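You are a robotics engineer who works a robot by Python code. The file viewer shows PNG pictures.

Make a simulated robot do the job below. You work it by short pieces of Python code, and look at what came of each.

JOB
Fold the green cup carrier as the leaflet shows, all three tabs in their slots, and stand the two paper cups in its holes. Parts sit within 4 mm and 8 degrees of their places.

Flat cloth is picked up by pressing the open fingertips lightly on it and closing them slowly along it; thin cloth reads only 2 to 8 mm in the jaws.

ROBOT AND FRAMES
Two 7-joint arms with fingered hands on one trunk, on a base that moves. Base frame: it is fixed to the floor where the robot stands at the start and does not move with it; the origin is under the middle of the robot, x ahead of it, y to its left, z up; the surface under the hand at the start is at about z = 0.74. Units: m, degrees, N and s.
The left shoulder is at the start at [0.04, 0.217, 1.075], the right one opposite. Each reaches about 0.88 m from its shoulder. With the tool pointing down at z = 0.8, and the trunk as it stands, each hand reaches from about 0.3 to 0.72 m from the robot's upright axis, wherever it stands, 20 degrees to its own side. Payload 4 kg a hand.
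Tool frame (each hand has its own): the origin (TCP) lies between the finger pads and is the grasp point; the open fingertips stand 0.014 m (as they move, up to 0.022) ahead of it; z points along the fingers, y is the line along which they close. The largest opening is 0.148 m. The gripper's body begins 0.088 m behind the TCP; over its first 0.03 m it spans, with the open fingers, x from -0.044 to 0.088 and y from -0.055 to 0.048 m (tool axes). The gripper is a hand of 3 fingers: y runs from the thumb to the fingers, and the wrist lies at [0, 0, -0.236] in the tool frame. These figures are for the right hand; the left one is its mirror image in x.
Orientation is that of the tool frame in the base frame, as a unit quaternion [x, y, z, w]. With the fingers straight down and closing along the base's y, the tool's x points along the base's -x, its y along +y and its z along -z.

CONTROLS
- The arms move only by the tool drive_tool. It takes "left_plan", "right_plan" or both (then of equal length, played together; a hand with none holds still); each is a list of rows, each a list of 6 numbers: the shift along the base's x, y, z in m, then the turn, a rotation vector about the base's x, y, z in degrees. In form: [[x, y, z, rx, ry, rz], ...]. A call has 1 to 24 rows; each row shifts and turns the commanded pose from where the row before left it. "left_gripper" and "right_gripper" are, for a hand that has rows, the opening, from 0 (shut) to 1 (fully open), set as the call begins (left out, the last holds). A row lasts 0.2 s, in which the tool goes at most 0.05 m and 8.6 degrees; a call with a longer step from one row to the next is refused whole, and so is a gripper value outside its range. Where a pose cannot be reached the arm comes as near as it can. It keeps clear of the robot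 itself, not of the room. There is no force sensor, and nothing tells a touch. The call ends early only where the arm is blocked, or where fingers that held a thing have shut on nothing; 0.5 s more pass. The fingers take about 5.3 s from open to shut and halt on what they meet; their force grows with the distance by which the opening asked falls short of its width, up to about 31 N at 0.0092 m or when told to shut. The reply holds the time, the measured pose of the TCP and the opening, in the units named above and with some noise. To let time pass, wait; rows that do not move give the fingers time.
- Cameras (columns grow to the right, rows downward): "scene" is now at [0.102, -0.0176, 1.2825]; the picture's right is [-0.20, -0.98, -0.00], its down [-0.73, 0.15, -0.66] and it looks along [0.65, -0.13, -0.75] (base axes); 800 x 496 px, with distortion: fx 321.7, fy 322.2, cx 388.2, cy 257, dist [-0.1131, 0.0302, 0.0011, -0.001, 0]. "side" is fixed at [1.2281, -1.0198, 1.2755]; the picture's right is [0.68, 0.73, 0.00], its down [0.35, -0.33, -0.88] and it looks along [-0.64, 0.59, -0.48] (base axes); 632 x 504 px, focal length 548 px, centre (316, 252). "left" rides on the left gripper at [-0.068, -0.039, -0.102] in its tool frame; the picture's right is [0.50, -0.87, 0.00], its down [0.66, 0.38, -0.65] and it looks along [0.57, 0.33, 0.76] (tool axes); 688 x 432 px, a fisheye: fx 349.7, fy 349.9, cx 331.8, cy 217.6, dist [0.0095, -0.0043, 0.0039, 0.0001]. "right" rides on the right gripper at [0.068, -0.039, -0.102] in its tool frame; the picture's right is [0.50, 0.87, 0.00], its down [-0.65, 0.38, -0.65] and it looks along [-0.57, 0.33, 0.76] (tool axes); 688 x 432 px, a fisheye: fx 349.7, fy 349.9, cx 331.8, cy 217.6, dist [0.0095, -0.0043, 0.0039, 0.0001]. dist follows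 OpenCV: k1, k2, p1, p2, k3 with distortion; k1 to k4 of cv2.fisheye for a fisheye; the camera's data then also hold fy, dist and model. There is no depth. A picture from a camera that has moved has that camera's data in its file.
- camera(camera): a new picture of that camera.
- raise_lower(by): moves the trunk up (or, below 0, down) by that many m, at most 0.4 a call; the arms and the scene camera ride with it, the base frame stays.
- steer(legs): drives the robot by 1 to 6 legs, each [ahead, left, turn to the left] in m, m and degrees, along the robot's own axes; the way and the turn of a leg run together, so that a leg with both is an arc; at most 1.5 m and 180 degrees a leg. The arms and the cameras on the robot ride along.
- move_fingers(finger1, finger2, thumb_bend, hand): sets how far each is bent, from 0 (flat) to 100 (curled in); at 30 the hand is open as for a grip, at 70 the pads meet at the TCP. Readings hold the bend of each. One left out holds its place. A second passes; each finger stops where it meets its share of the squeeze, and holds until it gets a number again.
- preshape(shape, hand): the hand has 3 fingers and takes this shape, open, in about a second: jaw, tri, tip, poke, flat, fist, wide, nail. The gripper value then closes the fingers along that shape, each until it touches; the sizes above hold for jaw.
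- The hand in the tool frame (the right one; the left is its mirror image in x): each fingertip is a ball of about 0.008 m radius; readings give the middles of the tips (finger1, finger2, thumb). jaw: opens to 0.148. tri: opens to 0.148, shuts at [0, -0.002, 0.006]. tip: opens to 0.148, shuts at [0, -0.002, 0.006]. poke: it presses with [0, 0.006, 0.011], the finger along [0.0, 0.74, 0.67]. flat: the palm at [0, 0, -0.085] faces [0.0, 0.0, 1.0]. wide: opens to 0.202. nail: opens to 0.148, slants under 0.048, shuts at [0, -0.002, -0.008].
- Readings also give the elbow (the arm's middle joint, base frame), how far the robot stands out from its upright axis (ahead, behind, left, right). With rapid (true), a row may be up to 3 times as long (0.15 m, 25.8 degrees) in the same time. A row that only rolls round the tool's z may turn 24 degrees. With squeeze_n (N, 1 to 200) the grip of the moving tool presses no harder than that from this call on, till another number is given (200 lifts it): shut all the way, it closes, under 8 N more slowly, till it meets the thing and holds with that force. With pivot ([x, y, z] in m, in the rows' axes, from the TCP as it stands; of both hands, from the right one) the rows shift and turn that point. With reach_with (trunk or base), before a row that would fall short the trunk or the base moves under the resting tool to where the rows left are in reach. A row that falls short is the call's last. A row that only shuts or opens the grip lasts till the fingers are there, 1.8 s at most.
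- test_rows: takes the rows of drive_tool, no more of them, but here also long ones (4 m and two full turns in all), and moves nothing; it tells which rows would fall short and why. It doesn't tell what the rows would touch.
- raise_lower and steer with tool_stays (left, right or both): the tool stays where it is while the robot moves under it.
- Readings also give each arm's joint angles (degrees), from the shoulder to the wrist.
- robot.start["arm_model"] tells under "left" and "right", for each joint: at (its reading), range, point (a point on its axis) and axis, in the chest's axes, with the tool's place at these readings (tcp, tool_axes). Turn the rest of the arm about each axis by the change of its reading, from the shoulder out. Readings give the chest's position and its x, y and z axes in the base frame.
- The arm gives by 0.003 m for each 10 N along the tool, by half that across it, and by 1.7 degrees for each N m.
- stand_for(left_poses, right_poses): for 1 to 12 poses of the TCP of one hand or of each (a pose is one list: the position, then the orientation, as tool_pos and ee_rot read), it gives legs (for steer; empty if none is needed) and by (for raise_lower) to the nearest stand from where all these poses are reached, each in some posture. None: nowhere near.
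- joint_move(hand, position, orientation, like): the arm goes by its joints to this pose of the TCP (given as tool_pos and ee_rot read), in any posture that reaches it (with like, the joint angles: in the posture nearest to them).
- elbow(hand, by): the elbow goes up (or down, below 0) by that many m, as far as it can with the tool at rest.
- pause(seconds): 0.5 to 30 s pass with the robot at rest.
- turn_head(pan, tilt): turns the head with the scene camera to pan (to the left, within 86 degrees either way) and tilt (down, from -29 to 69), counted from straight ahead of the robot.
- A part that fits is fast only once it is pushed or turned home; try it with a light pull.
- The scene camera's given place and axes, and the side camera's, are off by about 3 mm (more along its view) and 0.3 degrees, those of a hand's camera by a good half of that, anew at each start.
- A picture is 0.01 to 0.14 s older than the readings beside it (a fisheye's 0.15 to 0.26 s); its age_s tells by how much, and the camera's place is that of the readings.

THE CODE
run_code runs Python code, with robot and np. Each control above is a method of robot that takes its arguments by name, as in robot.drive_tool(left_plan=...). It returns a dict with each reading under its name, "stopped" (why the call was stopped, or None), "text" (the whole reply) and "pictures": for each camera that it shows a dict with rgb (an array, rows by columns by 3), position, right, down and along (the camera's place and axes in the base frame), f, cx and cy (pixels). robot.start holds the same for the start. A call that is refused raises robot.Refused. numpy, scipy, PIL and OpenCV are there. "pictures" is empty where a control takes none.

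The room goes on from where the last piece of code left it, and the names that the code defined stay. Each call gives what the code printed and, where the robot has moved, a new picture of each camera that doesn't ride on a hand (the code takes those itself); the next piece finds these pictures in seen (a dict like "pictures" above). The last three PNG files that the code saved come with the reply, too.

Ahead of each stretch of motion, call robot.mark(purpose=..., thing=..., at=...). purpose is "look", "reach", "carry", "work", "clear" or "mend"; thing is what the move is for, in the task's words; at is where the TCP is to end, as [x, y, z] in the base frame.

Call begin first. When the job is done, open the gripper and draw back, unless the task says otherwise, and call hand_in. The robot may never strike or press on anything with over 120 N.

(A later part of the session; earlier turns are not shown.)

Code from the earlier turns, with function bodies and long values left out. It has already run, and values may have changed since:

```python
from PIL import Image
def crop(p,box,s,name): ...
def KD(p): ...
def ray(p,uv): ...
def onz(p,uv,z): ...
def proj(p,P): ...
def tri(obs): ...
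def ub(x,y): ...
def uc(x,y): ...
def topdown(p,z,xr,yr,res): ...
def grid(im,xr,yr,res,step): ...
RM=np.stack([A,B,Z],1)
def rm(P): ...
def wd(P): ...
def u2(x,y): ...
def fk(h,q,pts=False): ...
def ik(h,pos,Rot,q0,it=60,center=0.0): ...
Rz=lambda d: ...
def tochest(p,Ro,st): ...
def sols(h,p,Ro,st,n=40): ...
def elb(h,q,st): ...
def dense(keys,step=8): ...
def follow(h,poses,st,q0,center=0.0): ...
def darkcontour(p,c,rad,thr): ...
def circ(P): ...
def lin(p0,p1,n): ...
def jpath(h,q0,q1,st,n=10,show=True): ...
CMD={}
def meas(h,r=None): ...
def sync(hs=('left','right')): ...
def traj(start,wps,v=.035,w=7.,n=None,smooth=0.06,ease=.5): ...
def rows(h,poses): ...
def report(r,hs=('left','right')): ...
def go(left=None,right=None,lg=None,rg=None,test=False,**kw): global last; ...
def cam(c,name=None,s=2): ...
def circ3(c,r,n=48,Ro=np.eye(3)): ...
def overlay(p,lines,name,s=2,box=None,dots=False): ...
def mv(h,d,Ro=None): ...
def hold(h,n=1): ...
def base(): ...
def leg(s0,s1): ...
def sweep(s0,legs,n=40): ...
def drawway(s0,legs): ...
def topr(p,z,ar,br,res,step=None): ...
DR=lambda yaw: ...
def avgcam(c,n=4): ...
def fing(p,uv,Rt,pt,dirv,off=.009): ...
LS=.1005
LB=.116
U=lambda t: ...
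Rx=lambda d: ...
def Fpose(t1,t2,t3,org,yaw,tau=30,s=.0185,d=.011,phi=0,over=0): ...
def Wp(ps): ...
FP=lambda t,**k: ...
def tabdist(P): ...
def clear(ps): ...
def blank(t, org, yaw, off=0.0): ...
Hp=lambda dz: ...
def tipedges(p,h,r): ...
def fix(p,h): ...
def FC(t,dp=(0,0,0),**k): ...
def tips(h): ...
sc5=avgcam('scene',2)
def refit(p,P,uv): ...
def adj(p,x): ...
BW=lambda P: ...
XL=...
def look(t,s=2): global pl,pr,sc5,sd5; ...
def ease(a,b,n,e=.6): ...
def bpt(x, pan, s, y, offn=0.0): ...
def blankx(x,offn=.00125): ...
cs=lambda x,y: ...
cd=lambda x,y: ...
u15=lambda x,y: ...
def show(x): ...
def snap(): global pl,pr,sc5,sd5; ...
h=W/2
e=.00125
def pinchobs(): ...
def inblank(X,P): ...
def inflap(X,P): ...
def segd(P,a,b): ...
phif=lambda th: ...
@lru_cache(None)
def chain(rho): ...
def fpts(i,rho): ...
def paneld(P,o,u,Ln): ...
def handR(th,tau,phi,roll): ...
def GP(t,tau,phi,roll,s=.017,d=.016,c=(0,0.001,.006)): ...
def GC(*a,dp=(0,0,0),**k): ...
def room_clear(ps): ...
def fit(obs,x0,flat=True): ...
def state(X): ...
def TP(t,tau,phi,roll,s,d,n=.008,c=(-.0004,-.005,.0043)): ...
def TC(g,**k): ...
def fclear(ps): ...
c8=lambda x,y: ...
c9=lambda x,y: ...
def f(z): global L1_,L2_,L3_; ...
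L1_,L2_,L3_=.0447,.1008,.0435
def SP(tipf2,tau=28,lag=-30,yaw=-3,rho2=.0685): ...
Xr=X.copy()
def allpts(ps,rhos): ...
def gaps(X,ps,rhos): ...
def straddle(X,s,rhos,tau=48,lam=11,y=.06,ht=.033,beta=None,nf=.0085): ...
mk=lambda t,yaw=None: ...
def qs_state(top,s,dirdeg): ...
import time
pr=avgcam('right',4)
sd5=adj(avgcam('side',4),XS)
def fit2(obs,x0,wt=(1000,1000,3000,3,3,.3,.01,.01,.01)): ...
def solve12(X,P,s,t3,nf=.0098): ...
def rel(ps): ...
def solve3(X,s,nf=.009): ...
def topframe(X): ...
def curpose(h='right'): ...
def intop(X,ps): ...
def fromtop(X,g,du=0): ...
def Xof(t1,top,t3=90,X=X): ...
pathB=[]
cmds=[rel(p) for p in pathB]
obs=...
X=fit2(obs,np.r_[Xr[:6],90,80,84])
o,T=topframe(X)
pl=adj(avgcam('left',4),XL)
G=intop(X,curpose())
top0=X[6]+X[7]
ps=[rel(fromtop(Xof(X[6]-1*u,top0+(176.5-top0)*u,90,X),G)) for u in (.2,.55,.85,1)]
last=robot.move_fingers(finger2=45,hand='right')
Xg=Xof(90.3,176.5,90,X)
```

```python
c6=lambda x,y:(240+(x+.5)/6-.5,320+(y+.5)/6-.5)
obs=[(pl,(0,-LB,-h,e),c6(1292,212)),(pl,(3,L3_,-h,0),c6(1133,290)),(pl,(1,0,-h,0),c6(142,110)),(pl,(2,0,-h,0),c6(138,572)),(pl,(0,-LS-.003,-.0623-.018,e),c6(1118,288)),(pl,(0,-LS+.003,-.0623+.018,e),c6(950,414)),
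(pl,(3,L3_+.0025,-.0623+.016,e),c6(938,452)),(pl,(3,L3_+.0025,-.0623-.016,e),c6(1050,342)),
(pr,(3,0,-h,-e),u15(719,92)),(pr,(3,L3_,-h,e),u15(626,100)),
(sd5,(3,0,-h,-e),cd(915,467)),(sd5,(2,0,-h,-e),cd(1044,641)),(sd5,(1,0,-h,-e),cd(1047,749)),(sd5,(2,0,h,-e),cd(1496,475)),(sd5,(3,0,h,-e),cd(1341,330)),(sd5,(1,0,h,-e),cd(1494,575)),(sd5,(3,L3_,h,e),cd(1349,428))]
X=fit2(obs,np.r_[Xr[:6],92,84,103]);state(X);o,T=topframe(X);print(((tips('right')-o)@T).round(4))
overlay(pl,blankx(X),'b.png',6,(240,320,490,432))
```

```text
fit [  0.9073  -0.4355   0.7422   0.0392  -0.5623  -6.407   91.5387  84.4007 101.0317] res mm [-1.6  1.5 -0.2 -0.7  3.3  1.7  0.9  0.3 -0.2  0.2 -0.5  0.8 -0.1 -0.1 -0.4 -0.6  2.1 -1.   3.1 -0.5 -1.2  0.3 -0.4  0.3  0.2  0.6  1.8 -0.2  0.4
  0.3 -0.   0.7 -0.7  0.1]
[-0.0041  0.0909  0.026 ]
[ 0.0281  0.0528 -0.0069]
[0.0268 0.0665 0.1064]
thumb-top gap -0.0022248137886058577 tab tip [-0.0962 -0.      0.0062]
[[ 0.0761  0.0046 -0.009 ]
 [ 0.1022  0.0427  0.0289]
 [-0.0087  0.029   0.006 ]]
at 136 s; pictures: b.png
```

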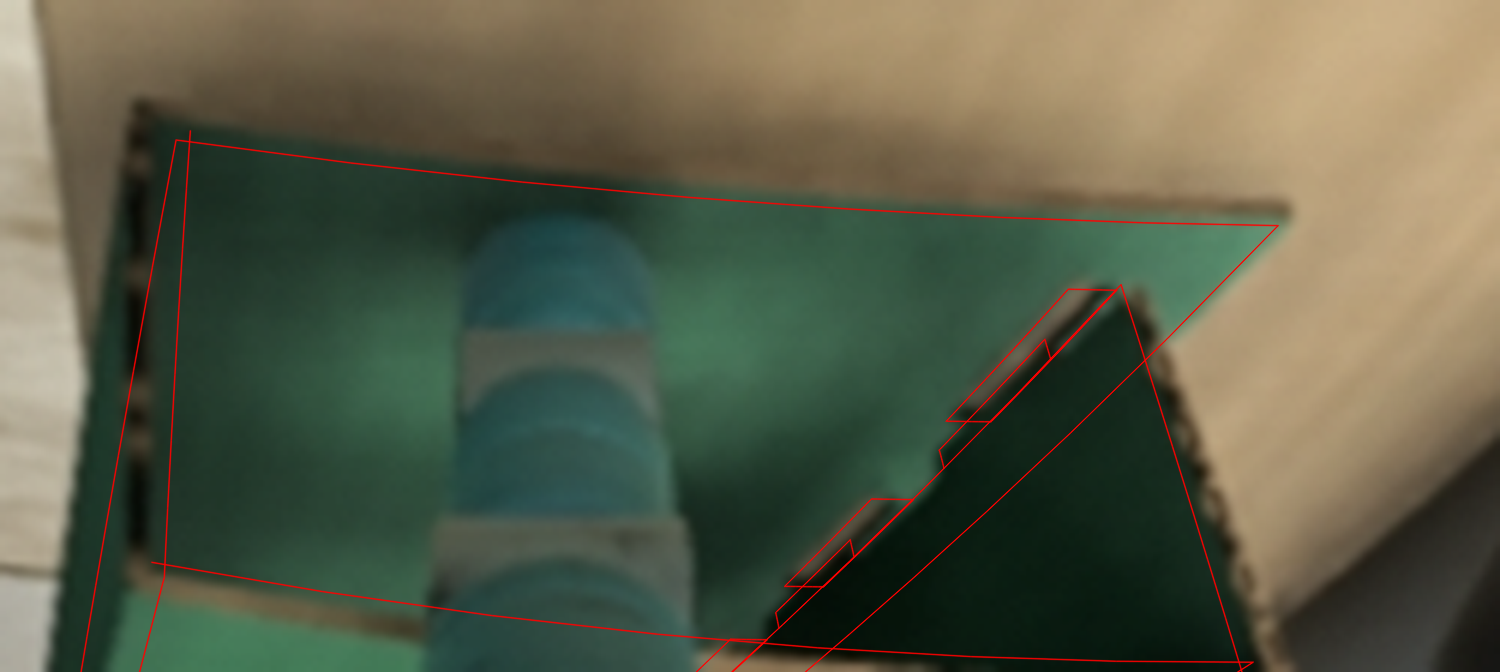

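```python
obsL=[o_ for o_ in obs if o_[0] is pl]+[(pl,(0,-LS+.003,.018,e),c6(788,584)),(pl,(3,L3_+.0025,.016,e),c6(765,625)),(pl,(0,-LS-.003,-.018,e),c6(897,502))]
XLc=fit2(obsL,X,wt=(30,30,30,.3,.3,.3,.01,.01,.01));print(inblank(XLc,bpt(XLc,3,L3_+.0025,0)))
overlay(pl,blankx(XLc),'b.png',6,(240,320,490,432))
for XX in (X,XLc):
    for top in (178.5,180):
        Xk=np.r_[XX[:7],top-XX[6],XX[8]];print(top,inblank(Xk,bpt(Xk,3,L3_+.0025,0)))
```

```text
fit [  0.9095  -0.4426   0.7442  -0.1671  -0.2179  -6.1659  94.7824  80.5883 105.2828] res mm [-0.3  0.4  0.3 -0.4  0.2 -0.2 -0.   0.2  0.4 -0.7 -0.5  0.4 -0.4  0.9 -0.4  0.  -1.   0.3  0.5 -0.3  2.3 -0.6]
[-0.0957  0.      0.0075]
178.5 [-0.0943 -0.      0.002 ]
180 [-0.0932 -0.     -0.0005]
178.5 [-0.0935  0.      0.0025]
180 [-0.0924 -0.      0.0002]
at 136 s; pictures: b.png
```

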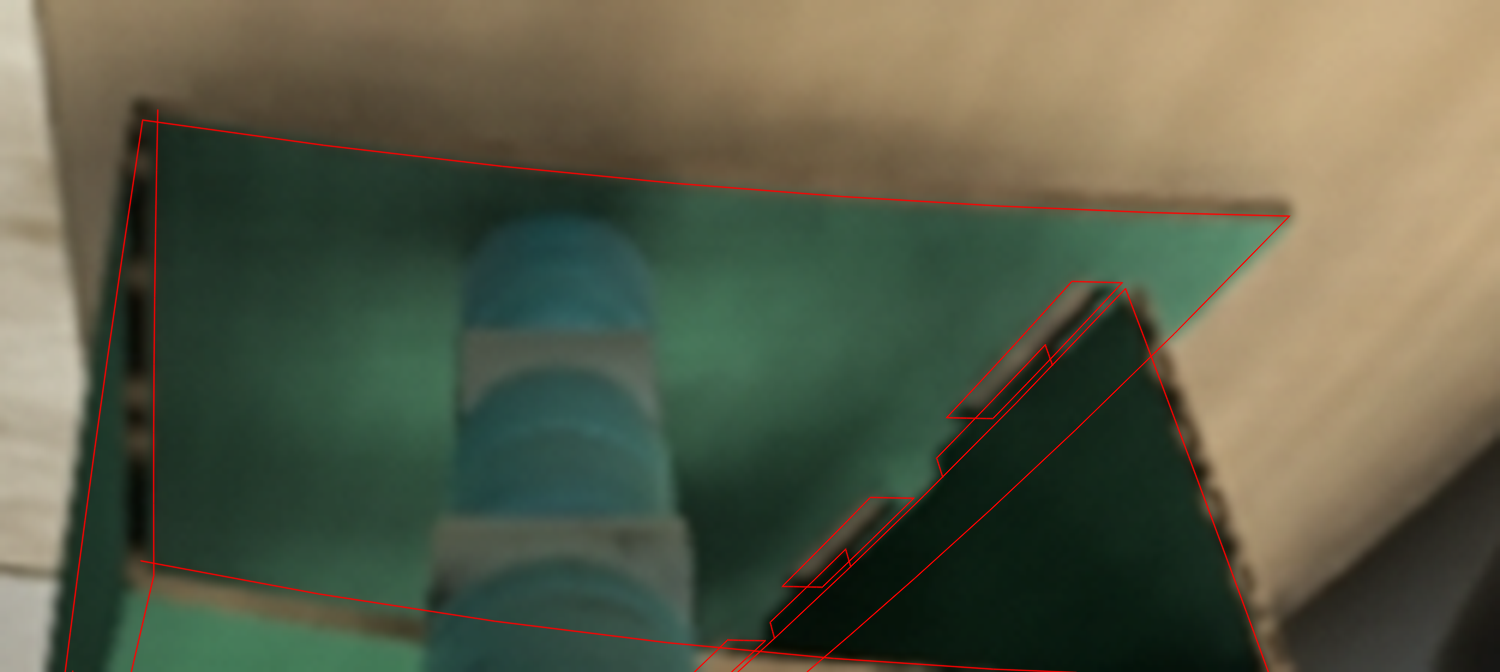

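```python
last=robot.move_fingers(finger2=43,hand='right');report(last,['right']);print(last['right_fingertips'])
snap()
overlay(pl,blankx(XLc),'b.png',6,(240,320,490,432));overlay(pl,[],'a.png',6,(240,320,490,432))
```

```text
t 137.6 stopped: None
right room [ 0.8403 -0.4084  0.7955] err mm [-2.6 -0.2  0.2] deg [ 0.3  0.2 -0. ] w 0.0722 [66.0, 45.0, 37.0] q [109.0, 11.7, -147.2, 86.9, 14.7, 25.9, 146.3]
[[0.0138, 0.0084, 0.0059], [-0.0467, 0.0238, 0.0075], [0.0001, -0.0781, 0.0035]]
at 138 s; pictures: scene, side, b.png, a.png
```

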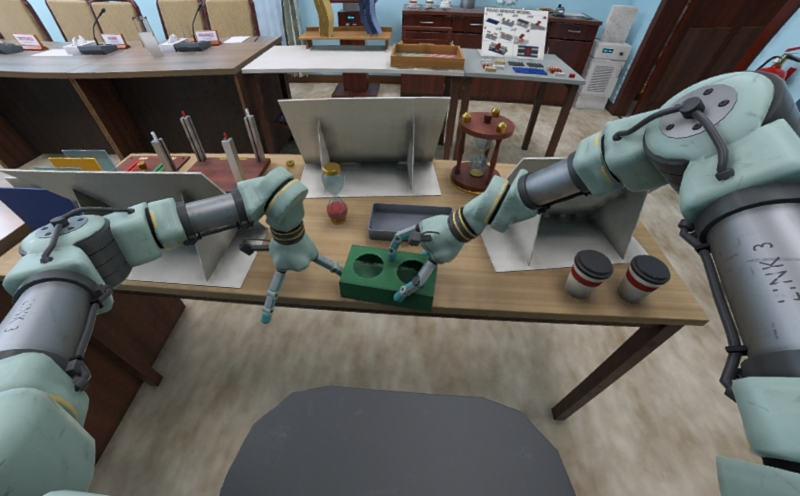

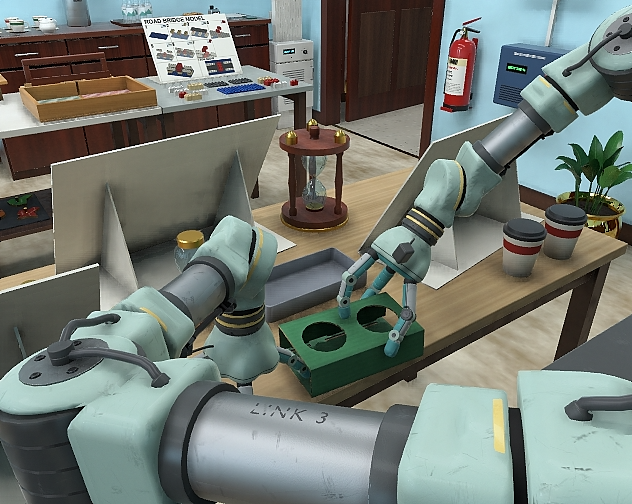

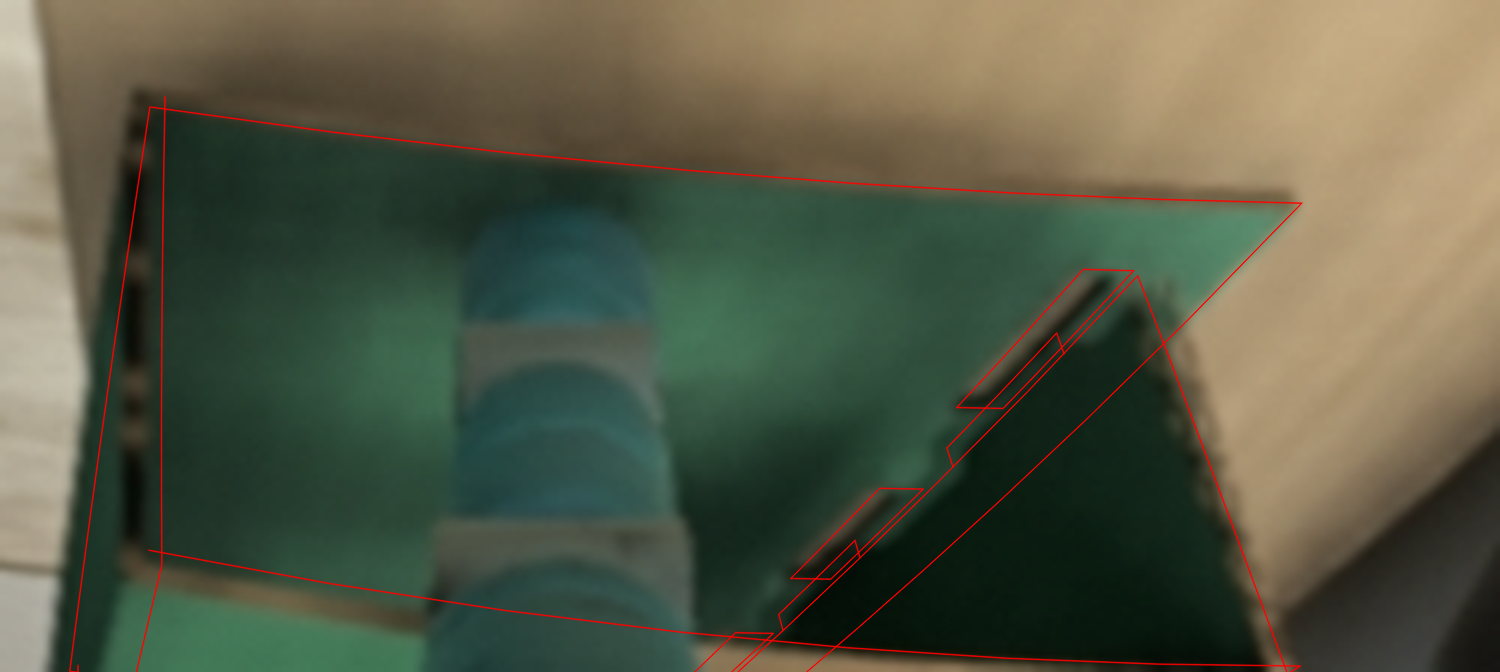

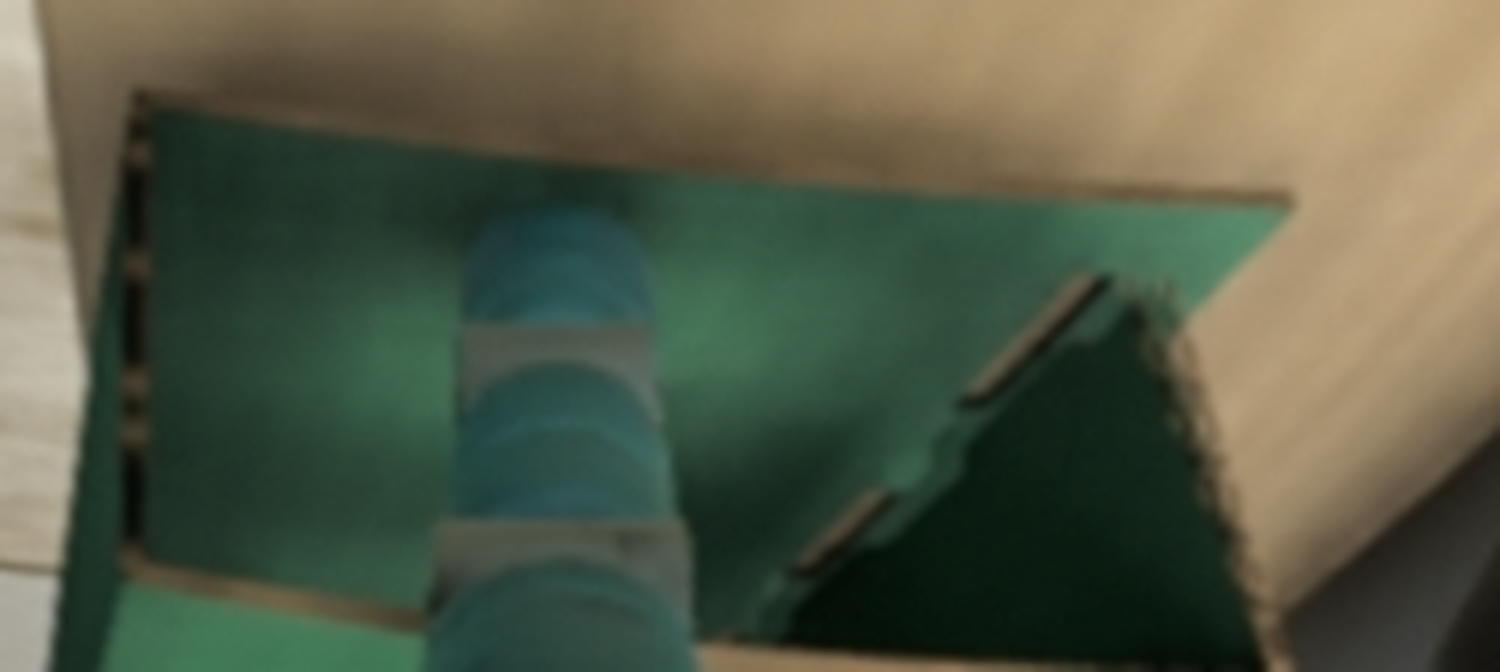

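```python
def strip(c,box,s,n,name):
    ims=[];ps_=[]
    for i in range(n):
        p=robot.camera(camera=c)['pictures'][c];ps_.append(p);im=Image.fromarray(p['rgb']).crop(box);ims.append(np.array(im.resize((im.width*s,im.height*s),Image.LANCZOS)))
    Image.fromarray(np.hstack(ims)).save(name);return ps_
_=strip('left',(380,340,470,432),4,4,'a.png')
snap();overlay(pl,[],'b.png',6,(240,320,490,432));crop(pr,(0,0,688,432),1.5,'c.png')
```

```text
at 138 s; pictures: a.png, b.png, c.png
```

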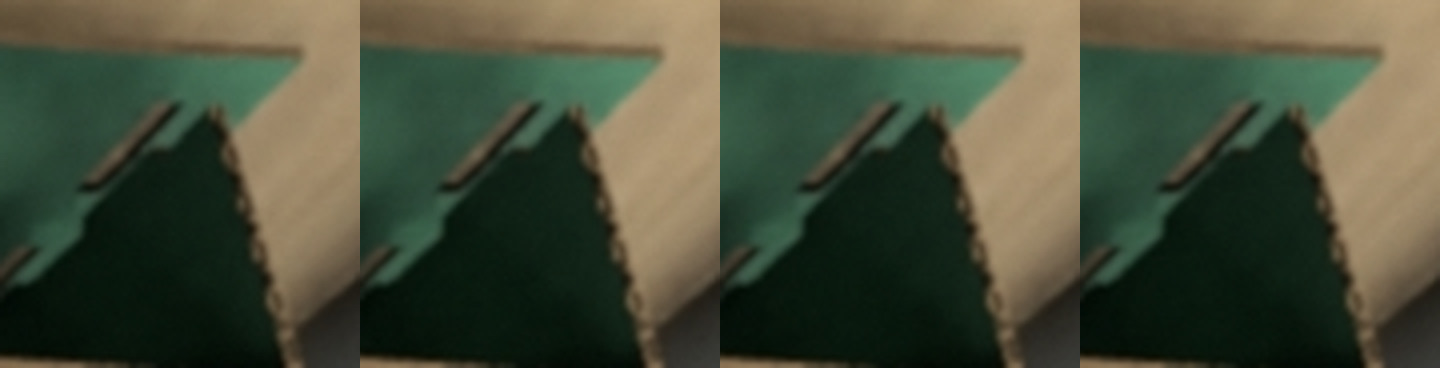

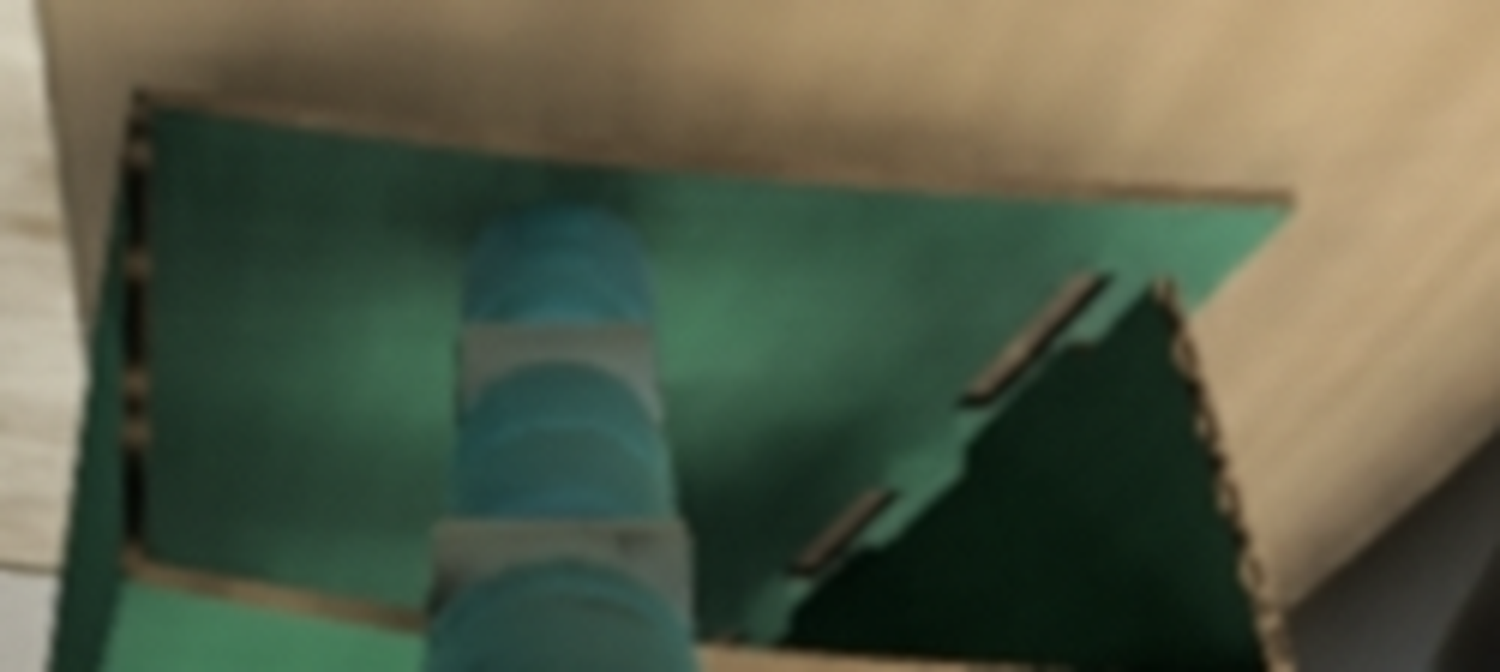

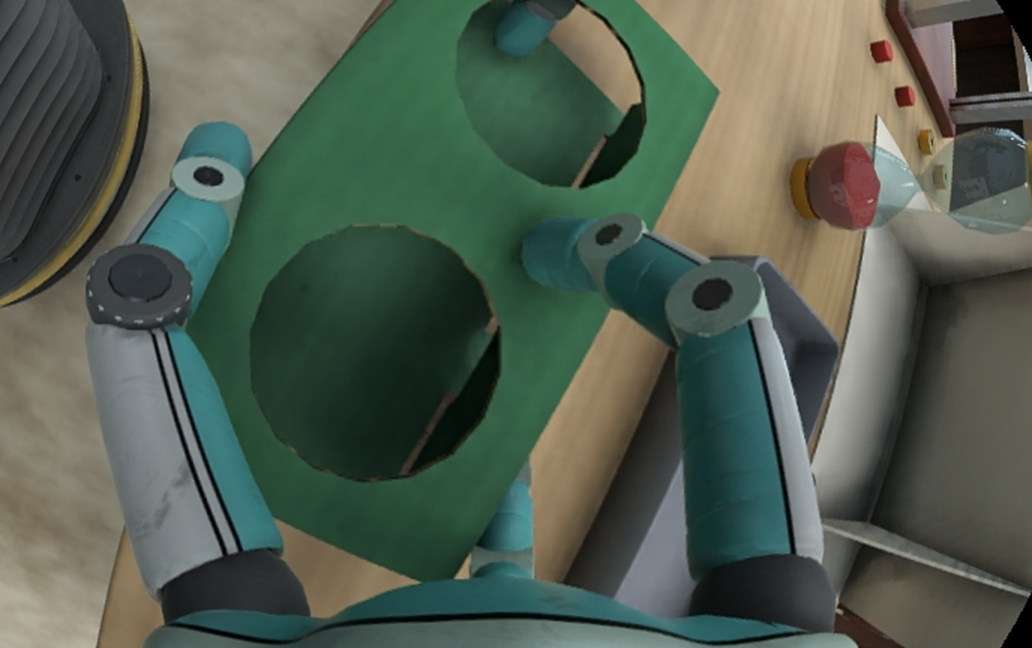

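```python
obsL=[(pl,(0,-LB,-h,e),c6(1295,203)),(pl,(3,L3_,-h,0),c6(1162,281)),(pl,(1,0,-h,0),c6(142,101)),(pl,(2,0,-h,0),c6(134,564)),(pl,(0,-LS-.003,-.0623-.018,e),c6(1118,276)),(pl,(0,-LS+.003,-.0623+.018,e),c6(955,406)),
(pl,(3,L3_+.0025,-.0623+.016,e),c6(966,447)),(pl,(3,L3_+.0025,-.0623-.016,e),c6(1068,345)),(pl,(0,-LS+.003,.018,e),c6(790,576)),(pl,(3,L3_+.0025,.016,e),c6(790,612)),(pl,(0,-LS-.003,-.018,e),c6(900,493))]
XLc=fit2(obsL,X,wt=(30,30,30,.3,.3,.3,.01,.01,.01));print(inblank(XLc,bpt(XLc,3,L3_+.0025,0)))
print('right cam in blank',inblank(X,rm(pr['position'])))
crop(pr,(250,190,350,330),7,'c.png');crop(pr,(360,50,440,135),10,'a.png')
for XX in (XLc,):
    for top in (178.5,180,181):
        Xk=np.r_[XX[:7],top-XX[6],XX[8]];print(top,inblank(Xk,bpt(Xk,3,L3_+.0025,0)))
```

```text
fit [  0.9099  -0.4413   0.743   -0.5698  -0.0733  -5.8859  94.7169  80.3013 101.9376] res mm [-0.5  0.6 -0.1 -0.   0.1 -0.1 -0.   0.2  0.6 -0.2 -0.8  0.3 -0.8  0.5  0.5 -1.1 -0.6 -0.   0.3  0.3  2.4 -0.7]
[-0.0985  0.      0.0076]
right cam in blank [-0.0137  0.047   0.1682]
178.5 [-0.0961  0.      0.0019]
180 [-0.095   0.     -0.0005]
181 [-0.0942  0.     -0.002 ]
at 138 s; pictures: c.png, a.png
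```

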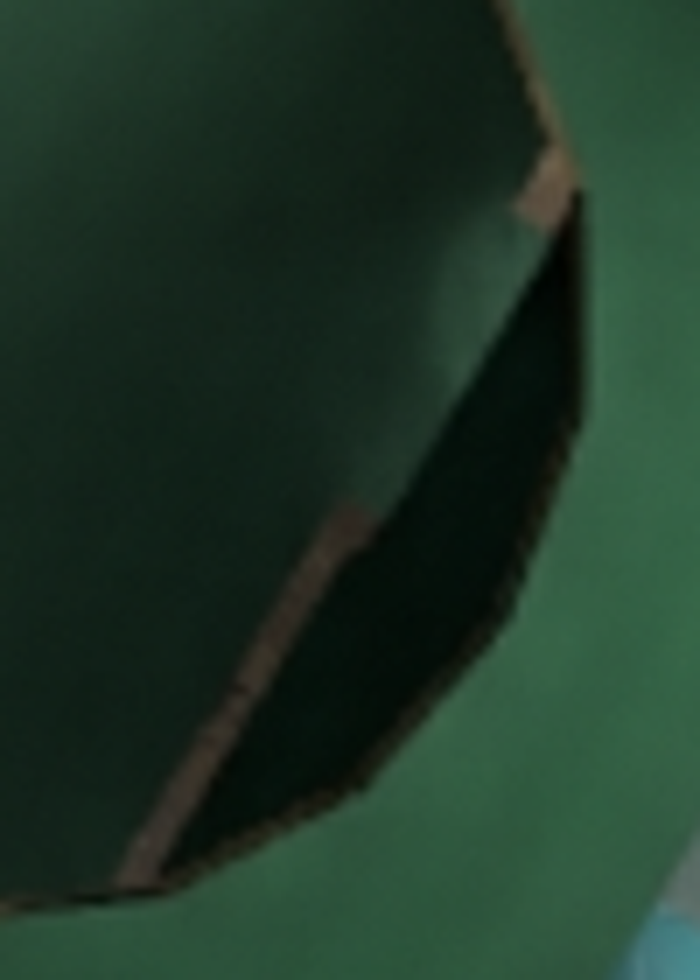

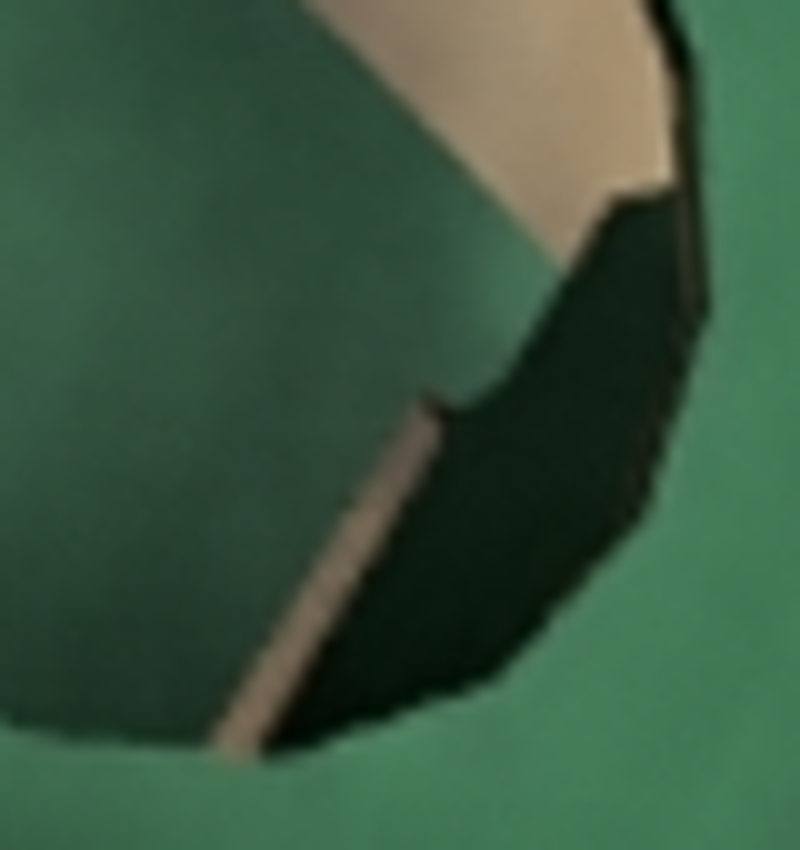

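```python
last=robot.move_fingers(finger2=41,hand='right');report(last,['right']);print(last['right_fingertips'])
time.sleep(.5)
def look():
    snap();overlay(pl,[],'b.png',6,(240,320,490,432));crop(pr,(0,0,688,432),1.5,'c.png')
    a=Image.fromarray(pr['rgb']).crop((250,200,360,335)).resize((770,945),Image.LANCZOS);b=Image.fromarray(pr['rgb']).crop((345,20,455,155)).resize((770,945),Image.LANCZOS)
    Image.fromarray((255*(np.hstack([np.array(a),np.array(b)])/255)**.7).astype(np.uint8)).save('a.png')
look()
```

```text
t 139.3 stopped: None
right room [ 0.8422 -0.4087  0.7962] err mm [-0.8 -0.5  0.9] deg [0.3 0.1 0.1] w 0.0713 [66.0, 43.0, 34.0] q [109.1, 11.7, -147.4, 86.8, 14.5, 26.4, 146.3]
[[0.0138, 0.0084, 0.0059], [-0.0471, 0.0352, 0.0069], [-0.0007, -0.0778, 0.0069]]
at 140 s; pictures: scene, side, b.png, c.png, a.png
```

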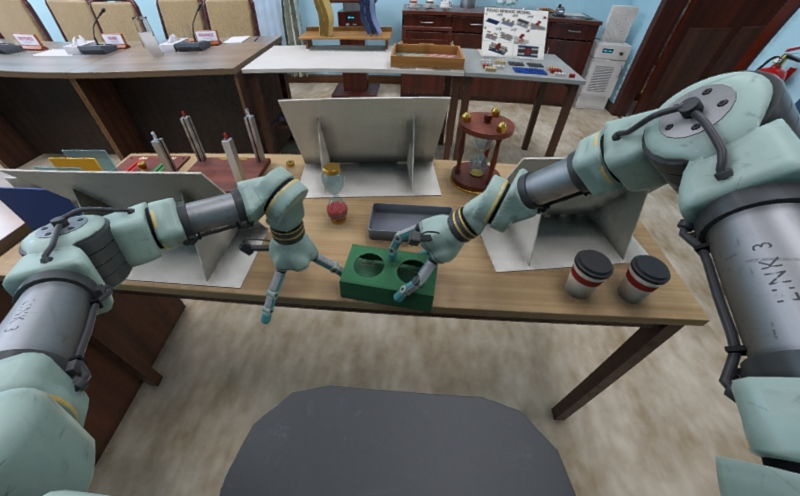

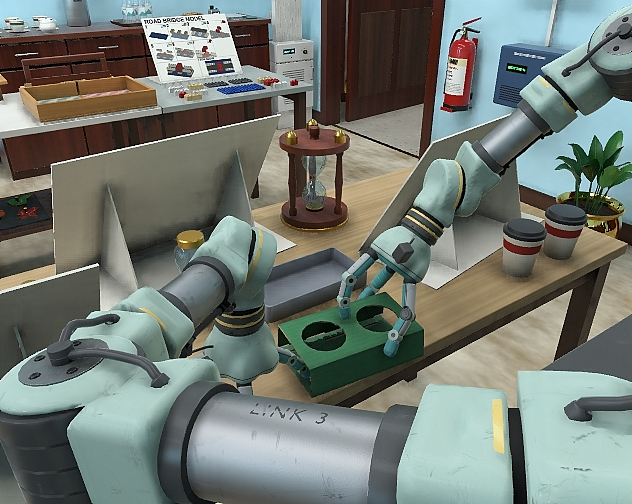

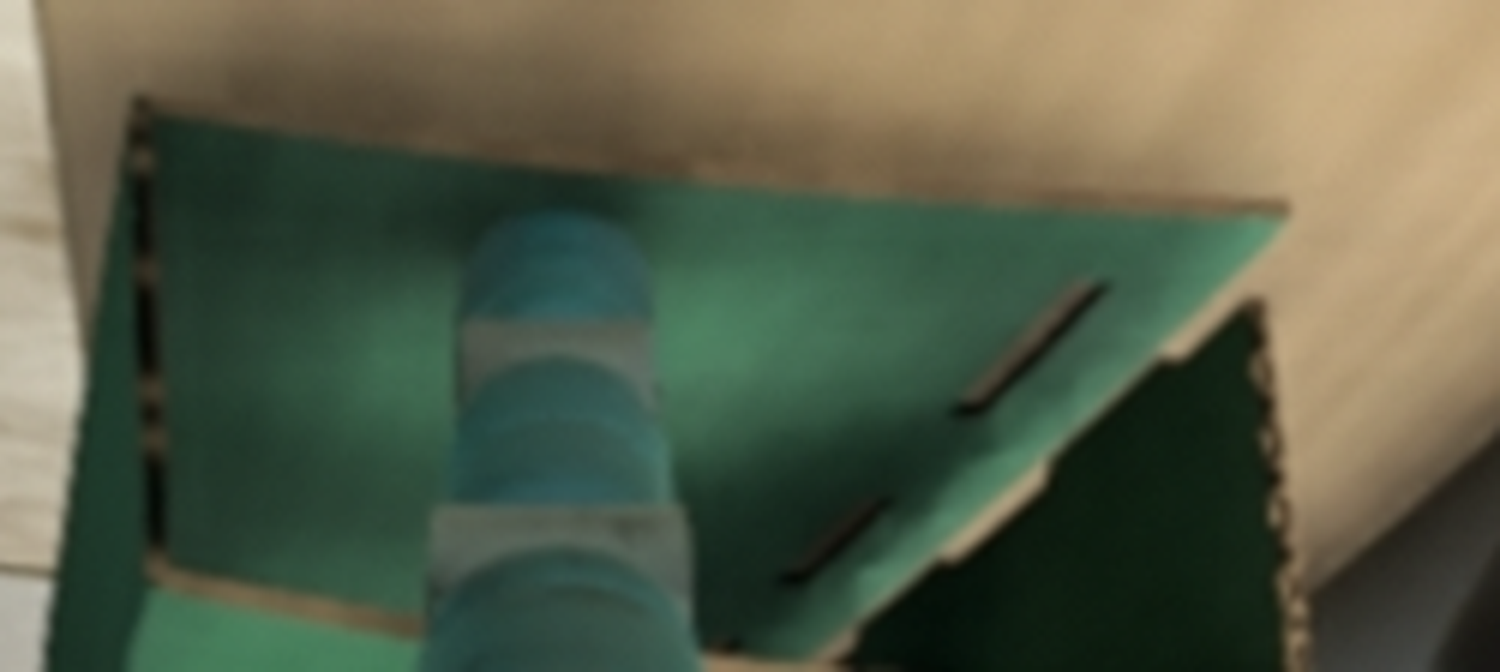

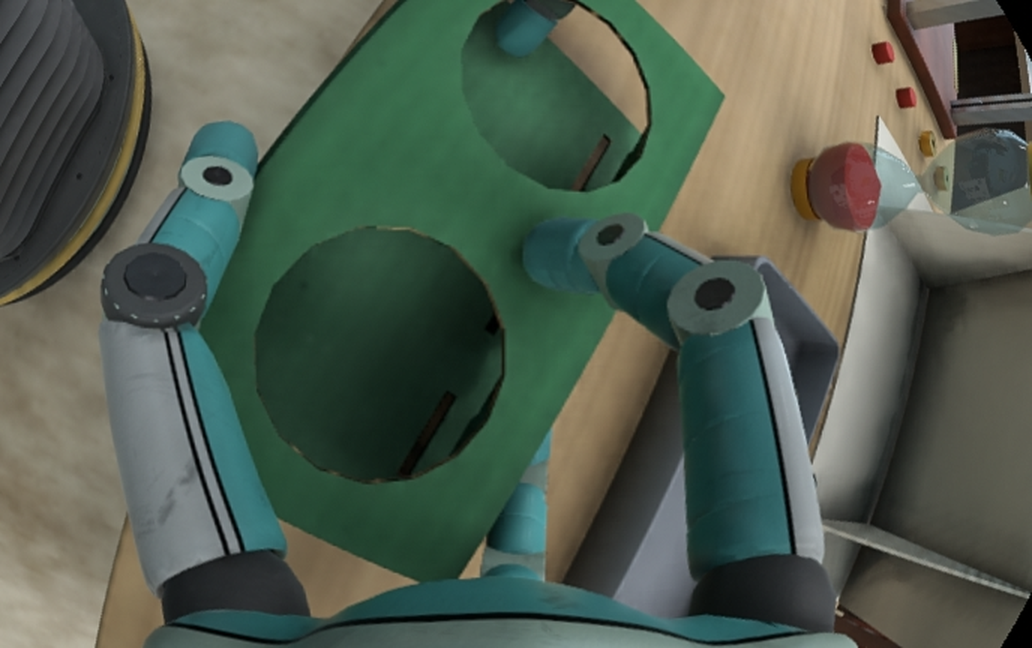

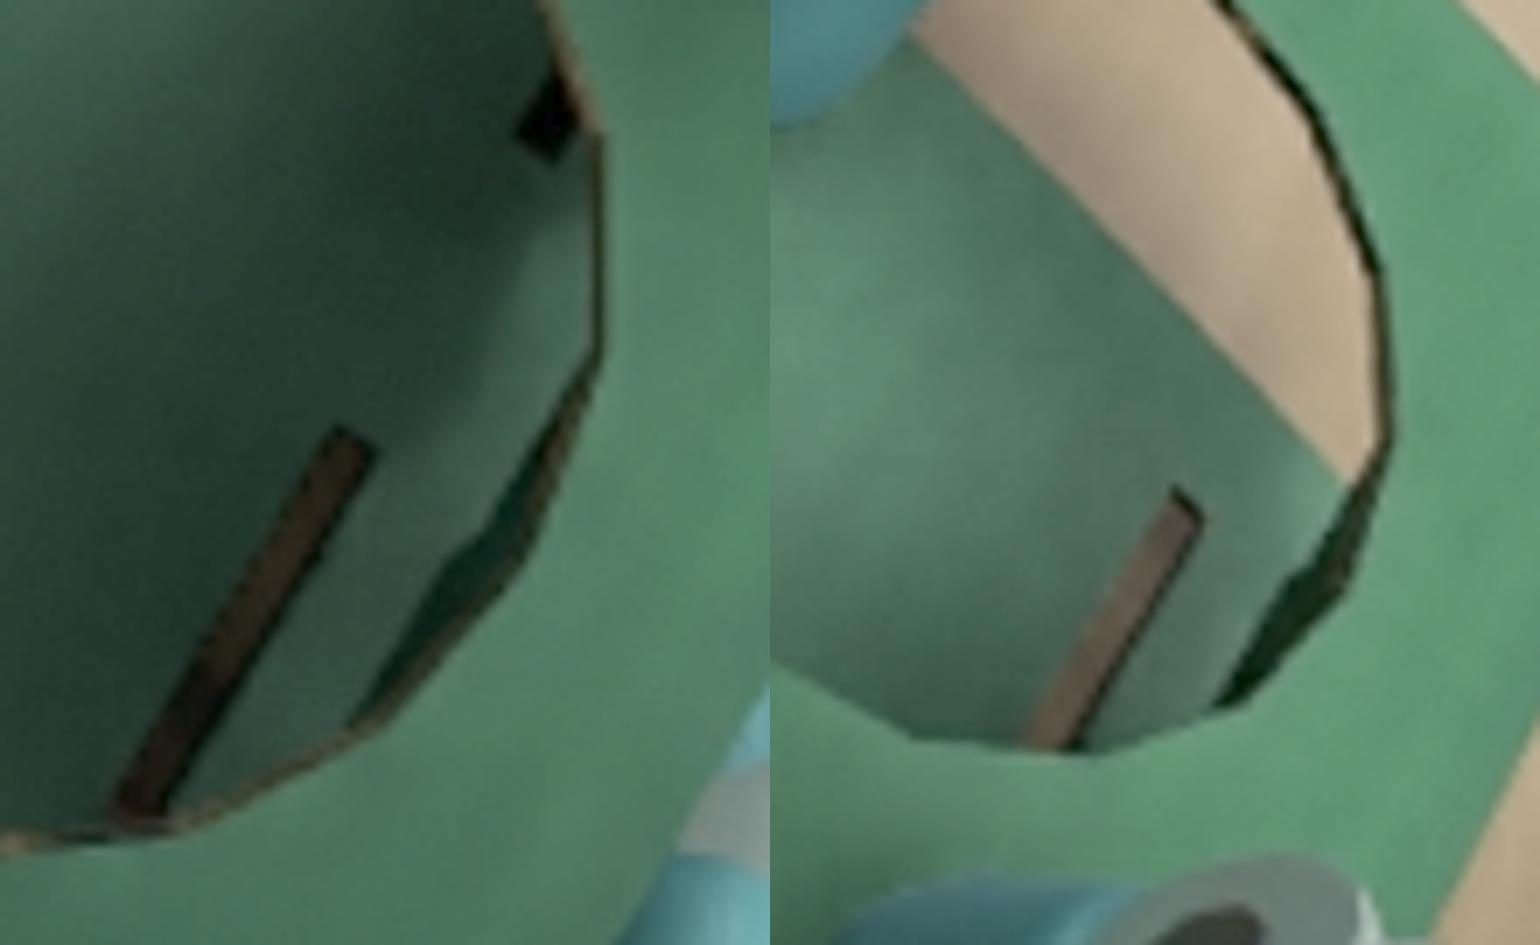

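```python
SW=.0023
def fitL(p,x0):
    ob=[(pl,(0,-LB,-h,e),c6(*p[0])),(pl,(3,L3_,-h,0),c6(*p[1])),(pl,(1,0,-h,0),c6(*p[2])),(pl,(2,0,-h,0),c6(*p[3])),(pl,(0,-LS-SW,-.0623-.018,e),c6(*p[4])),(pl,(0,-LS+SW,-.0623+.018,e),c6(*p[5]))]
    if len(p)>6:ob+=[(pl,(3,L3_+.0025,-.0623+.016,e),c6(*p[6])),(pl,(3,L3_+.0025,-.0623-.016,e),c6(*p[7]))]
    Xc=fit2(ob,x0,wt=(300,300,1000,2,2,1,.01,.01,.01));print('tab',inblank(Xc,bpt(Xc,3,L3_+.0025,0)));return Xc
Xp=fitL([(1295,203),(1162,281),(142,101),(134,564),(1118,276),(955,406),(966,447),(1068,345)],XLc)
XLc2=fitL([(1290,213),(1257,298),(141,108),(158,570),(1114,283),(950,414),(1047,460),(1162,360)],XLc)
overlay(pl,blankx(XLc2),'b.png',6,(240,320,490,432))
def rfit(slot_in,tab,Xb,z):
    zb=Xb[2]+e
    A=inblank(Xb,rm(onz(pr,[slot_in],zb)[0]));B=inblank(Xb,rm(onz(pr,[tab],Xb[2]+z)[0]));return A,B,B[0]-e-(A[0]-SW)
r7=lambda x,y:(250+(x+.5)/7-.5,200+(y+.5)/7-.5) if x<770 else (345+(x-770+.5)/7-.5,20+(y+.5)/7-.5)
print(rfit(r7(338,425),r7(450,555),X,.009),rfit(r7(1173,486),r7(1285,585),X,.009))
print(rfit(r7(338,425),r7(381,452),X,e),rfit(r7(1173,486),r7(1208,516),X,e))
Xg=np.r_[X[:6],96,78,90];show(Xg)
```

```text
fit [  0.9095  -0.4412   0.743   -0.6101  -0.0791  -5.7044  94.7684  80.0741 102.1562] res mm [-0.3  0.3 -0.   0.1  0.  -0.1 -0.   0.2  0.1 -0.4  0.1  0.1 -0.6  0.6  0.6 -0.9]
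tab [-0.0985 -0.      0.0079]
fit [ 0.91   -0.4406  0.7431 -0.6451 -0.0061 -5.9644 97.3883 76.7016 91.0645] res mm [-0.3  0.2 -0.3  0.2  0.1 -0.2  0.   0.2  0.  -0.3  0.1 -0.1 -0.1  0.5  0.4 -1. ]
tab [-0.1099  0.      0.0089]
(array([-0.0952,  0.0449,  0.0022]), array([-0.1048,  0.049 ,  0.01  ]), np.float64(-0.008509243019040921)) (array([-0.0961, -0.075 ,  0.0022]), array([-0.1064, -0.0706,  0.0101]), np.float64(-0.009199171929438435))
(array([-0.0952,  0.0449,  0.0022]), array([-0.0995,  0.045 ,  0.0022]), np.float64(-0.0032150588668093116)) (array([-0.0961, -0.075 ,  0.0022]), array([-0.1006, -0.0755,  0.0023]), np.float64(-0.0034154770211995145))
at 140 s; pictures: a.png, b.png, c.png
```

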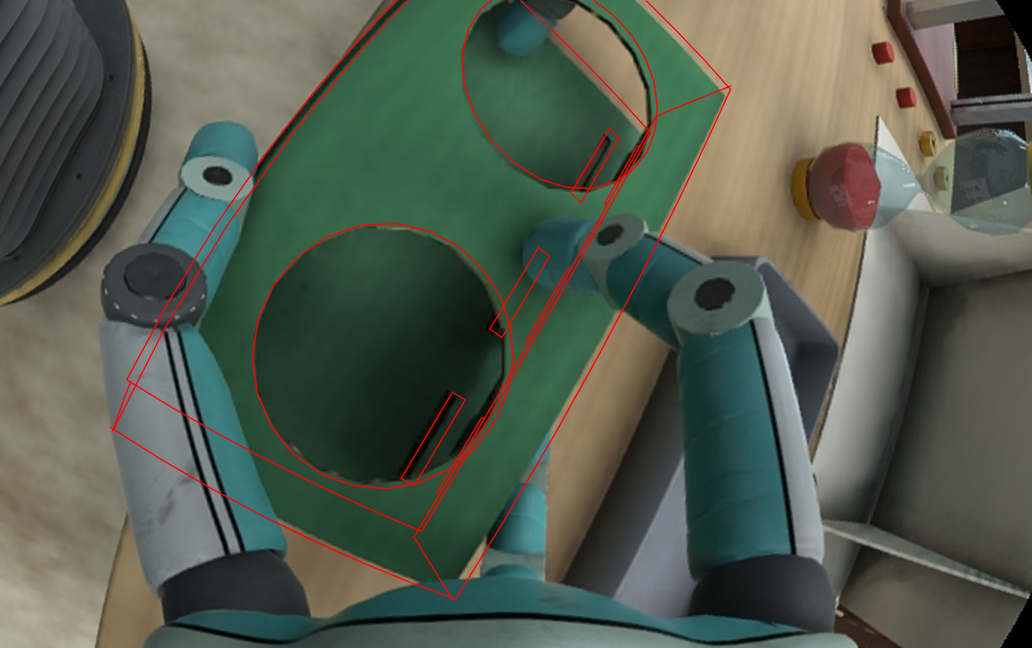

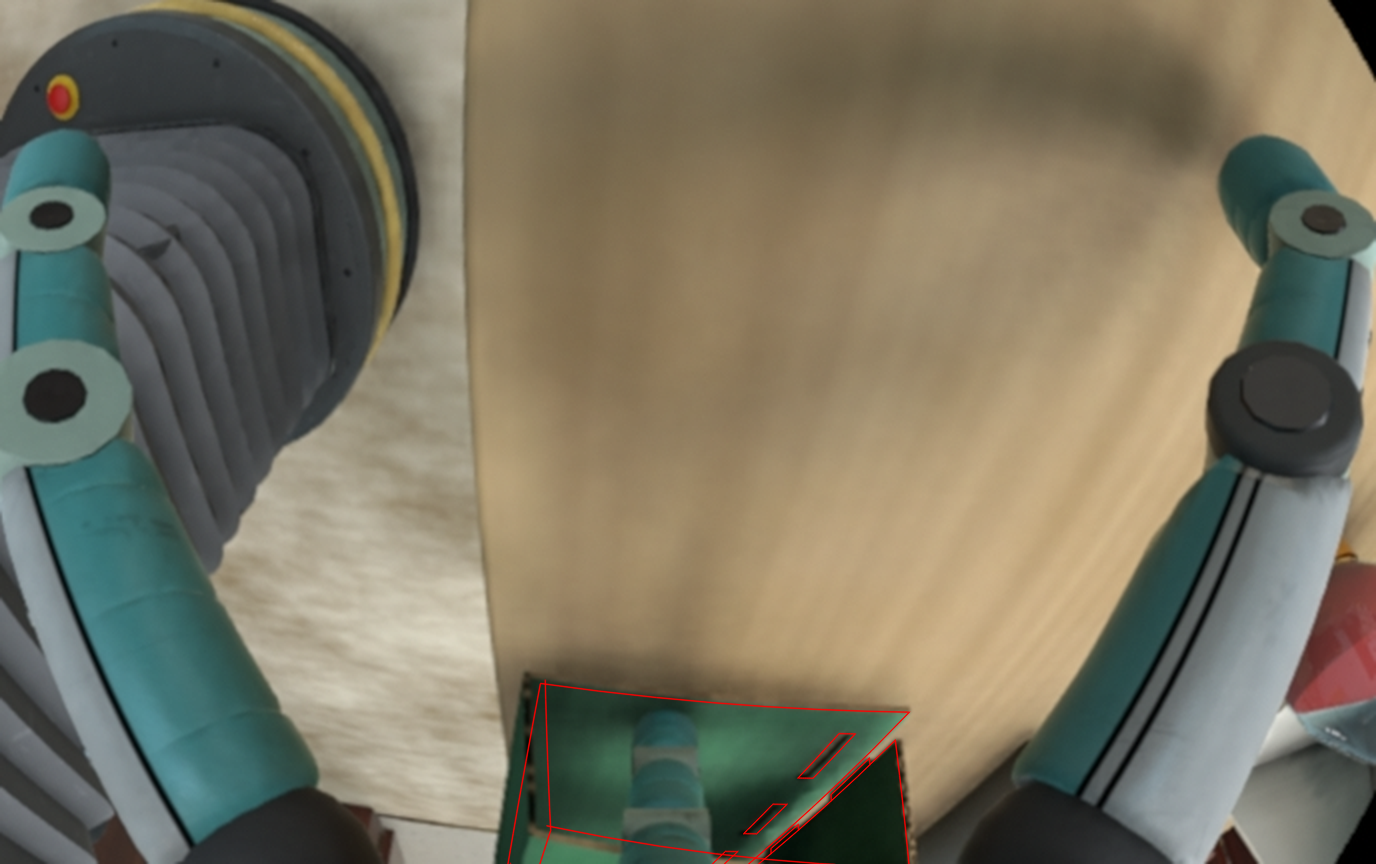

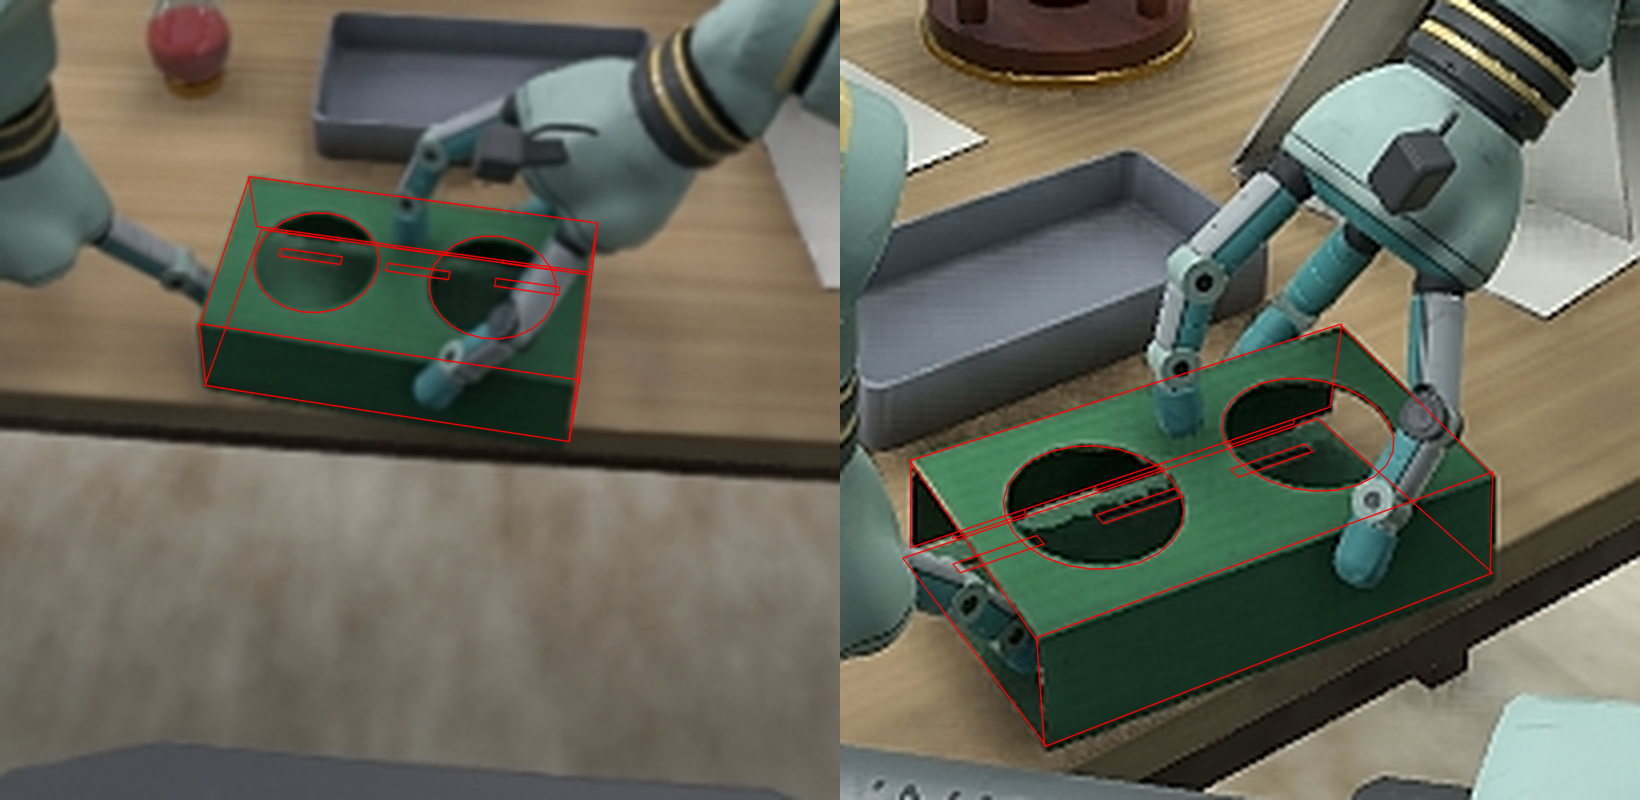

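```python
X=np.r_[X[:6],96.5,77.7,90.5];G=intop(X,curpose());top0=X[6]+X[7]
def relc(ps):
    # apply the change of pose to the present command
    c=curpose();return CMD['right'][0]+wd(ps[0]-c[0]),RM@(ps[1]@c[1].T)@RM.T@CMD['right'][1]
ps=[relc(fromtop(Xof(X[6]-6.5*u,top0+(177.7-top0)*u,90,X),G)) for u in (.15,.45,.75,.93,1)]
robot.mark(purpose='work',thing='green cup carrier',at=ps[-1][0].tolist())
go(right=ps);print(last['right_fingertips']);time.sleep(.4)
look()
```

```text
t 141.4 stopped: None
right room [ 0.8462 -0.4095  0.7926] err mm [-1.3 -0.8  0.7] deg [-0.1  0.3  0.2] w 0.0727 [66.0, 42.0, 35.0] q [107.8, 12.0, -146.4, 85.3, 10.7, 29.8, 149.7]
[[0.0127, 0.0071, 0.0064], [-0.0476, 0.0342, 0.0068], [-0.0005, -0.0783, 0.0052]]
at 141 s; pictures: scene, side, b.png, c.png, a.png
```

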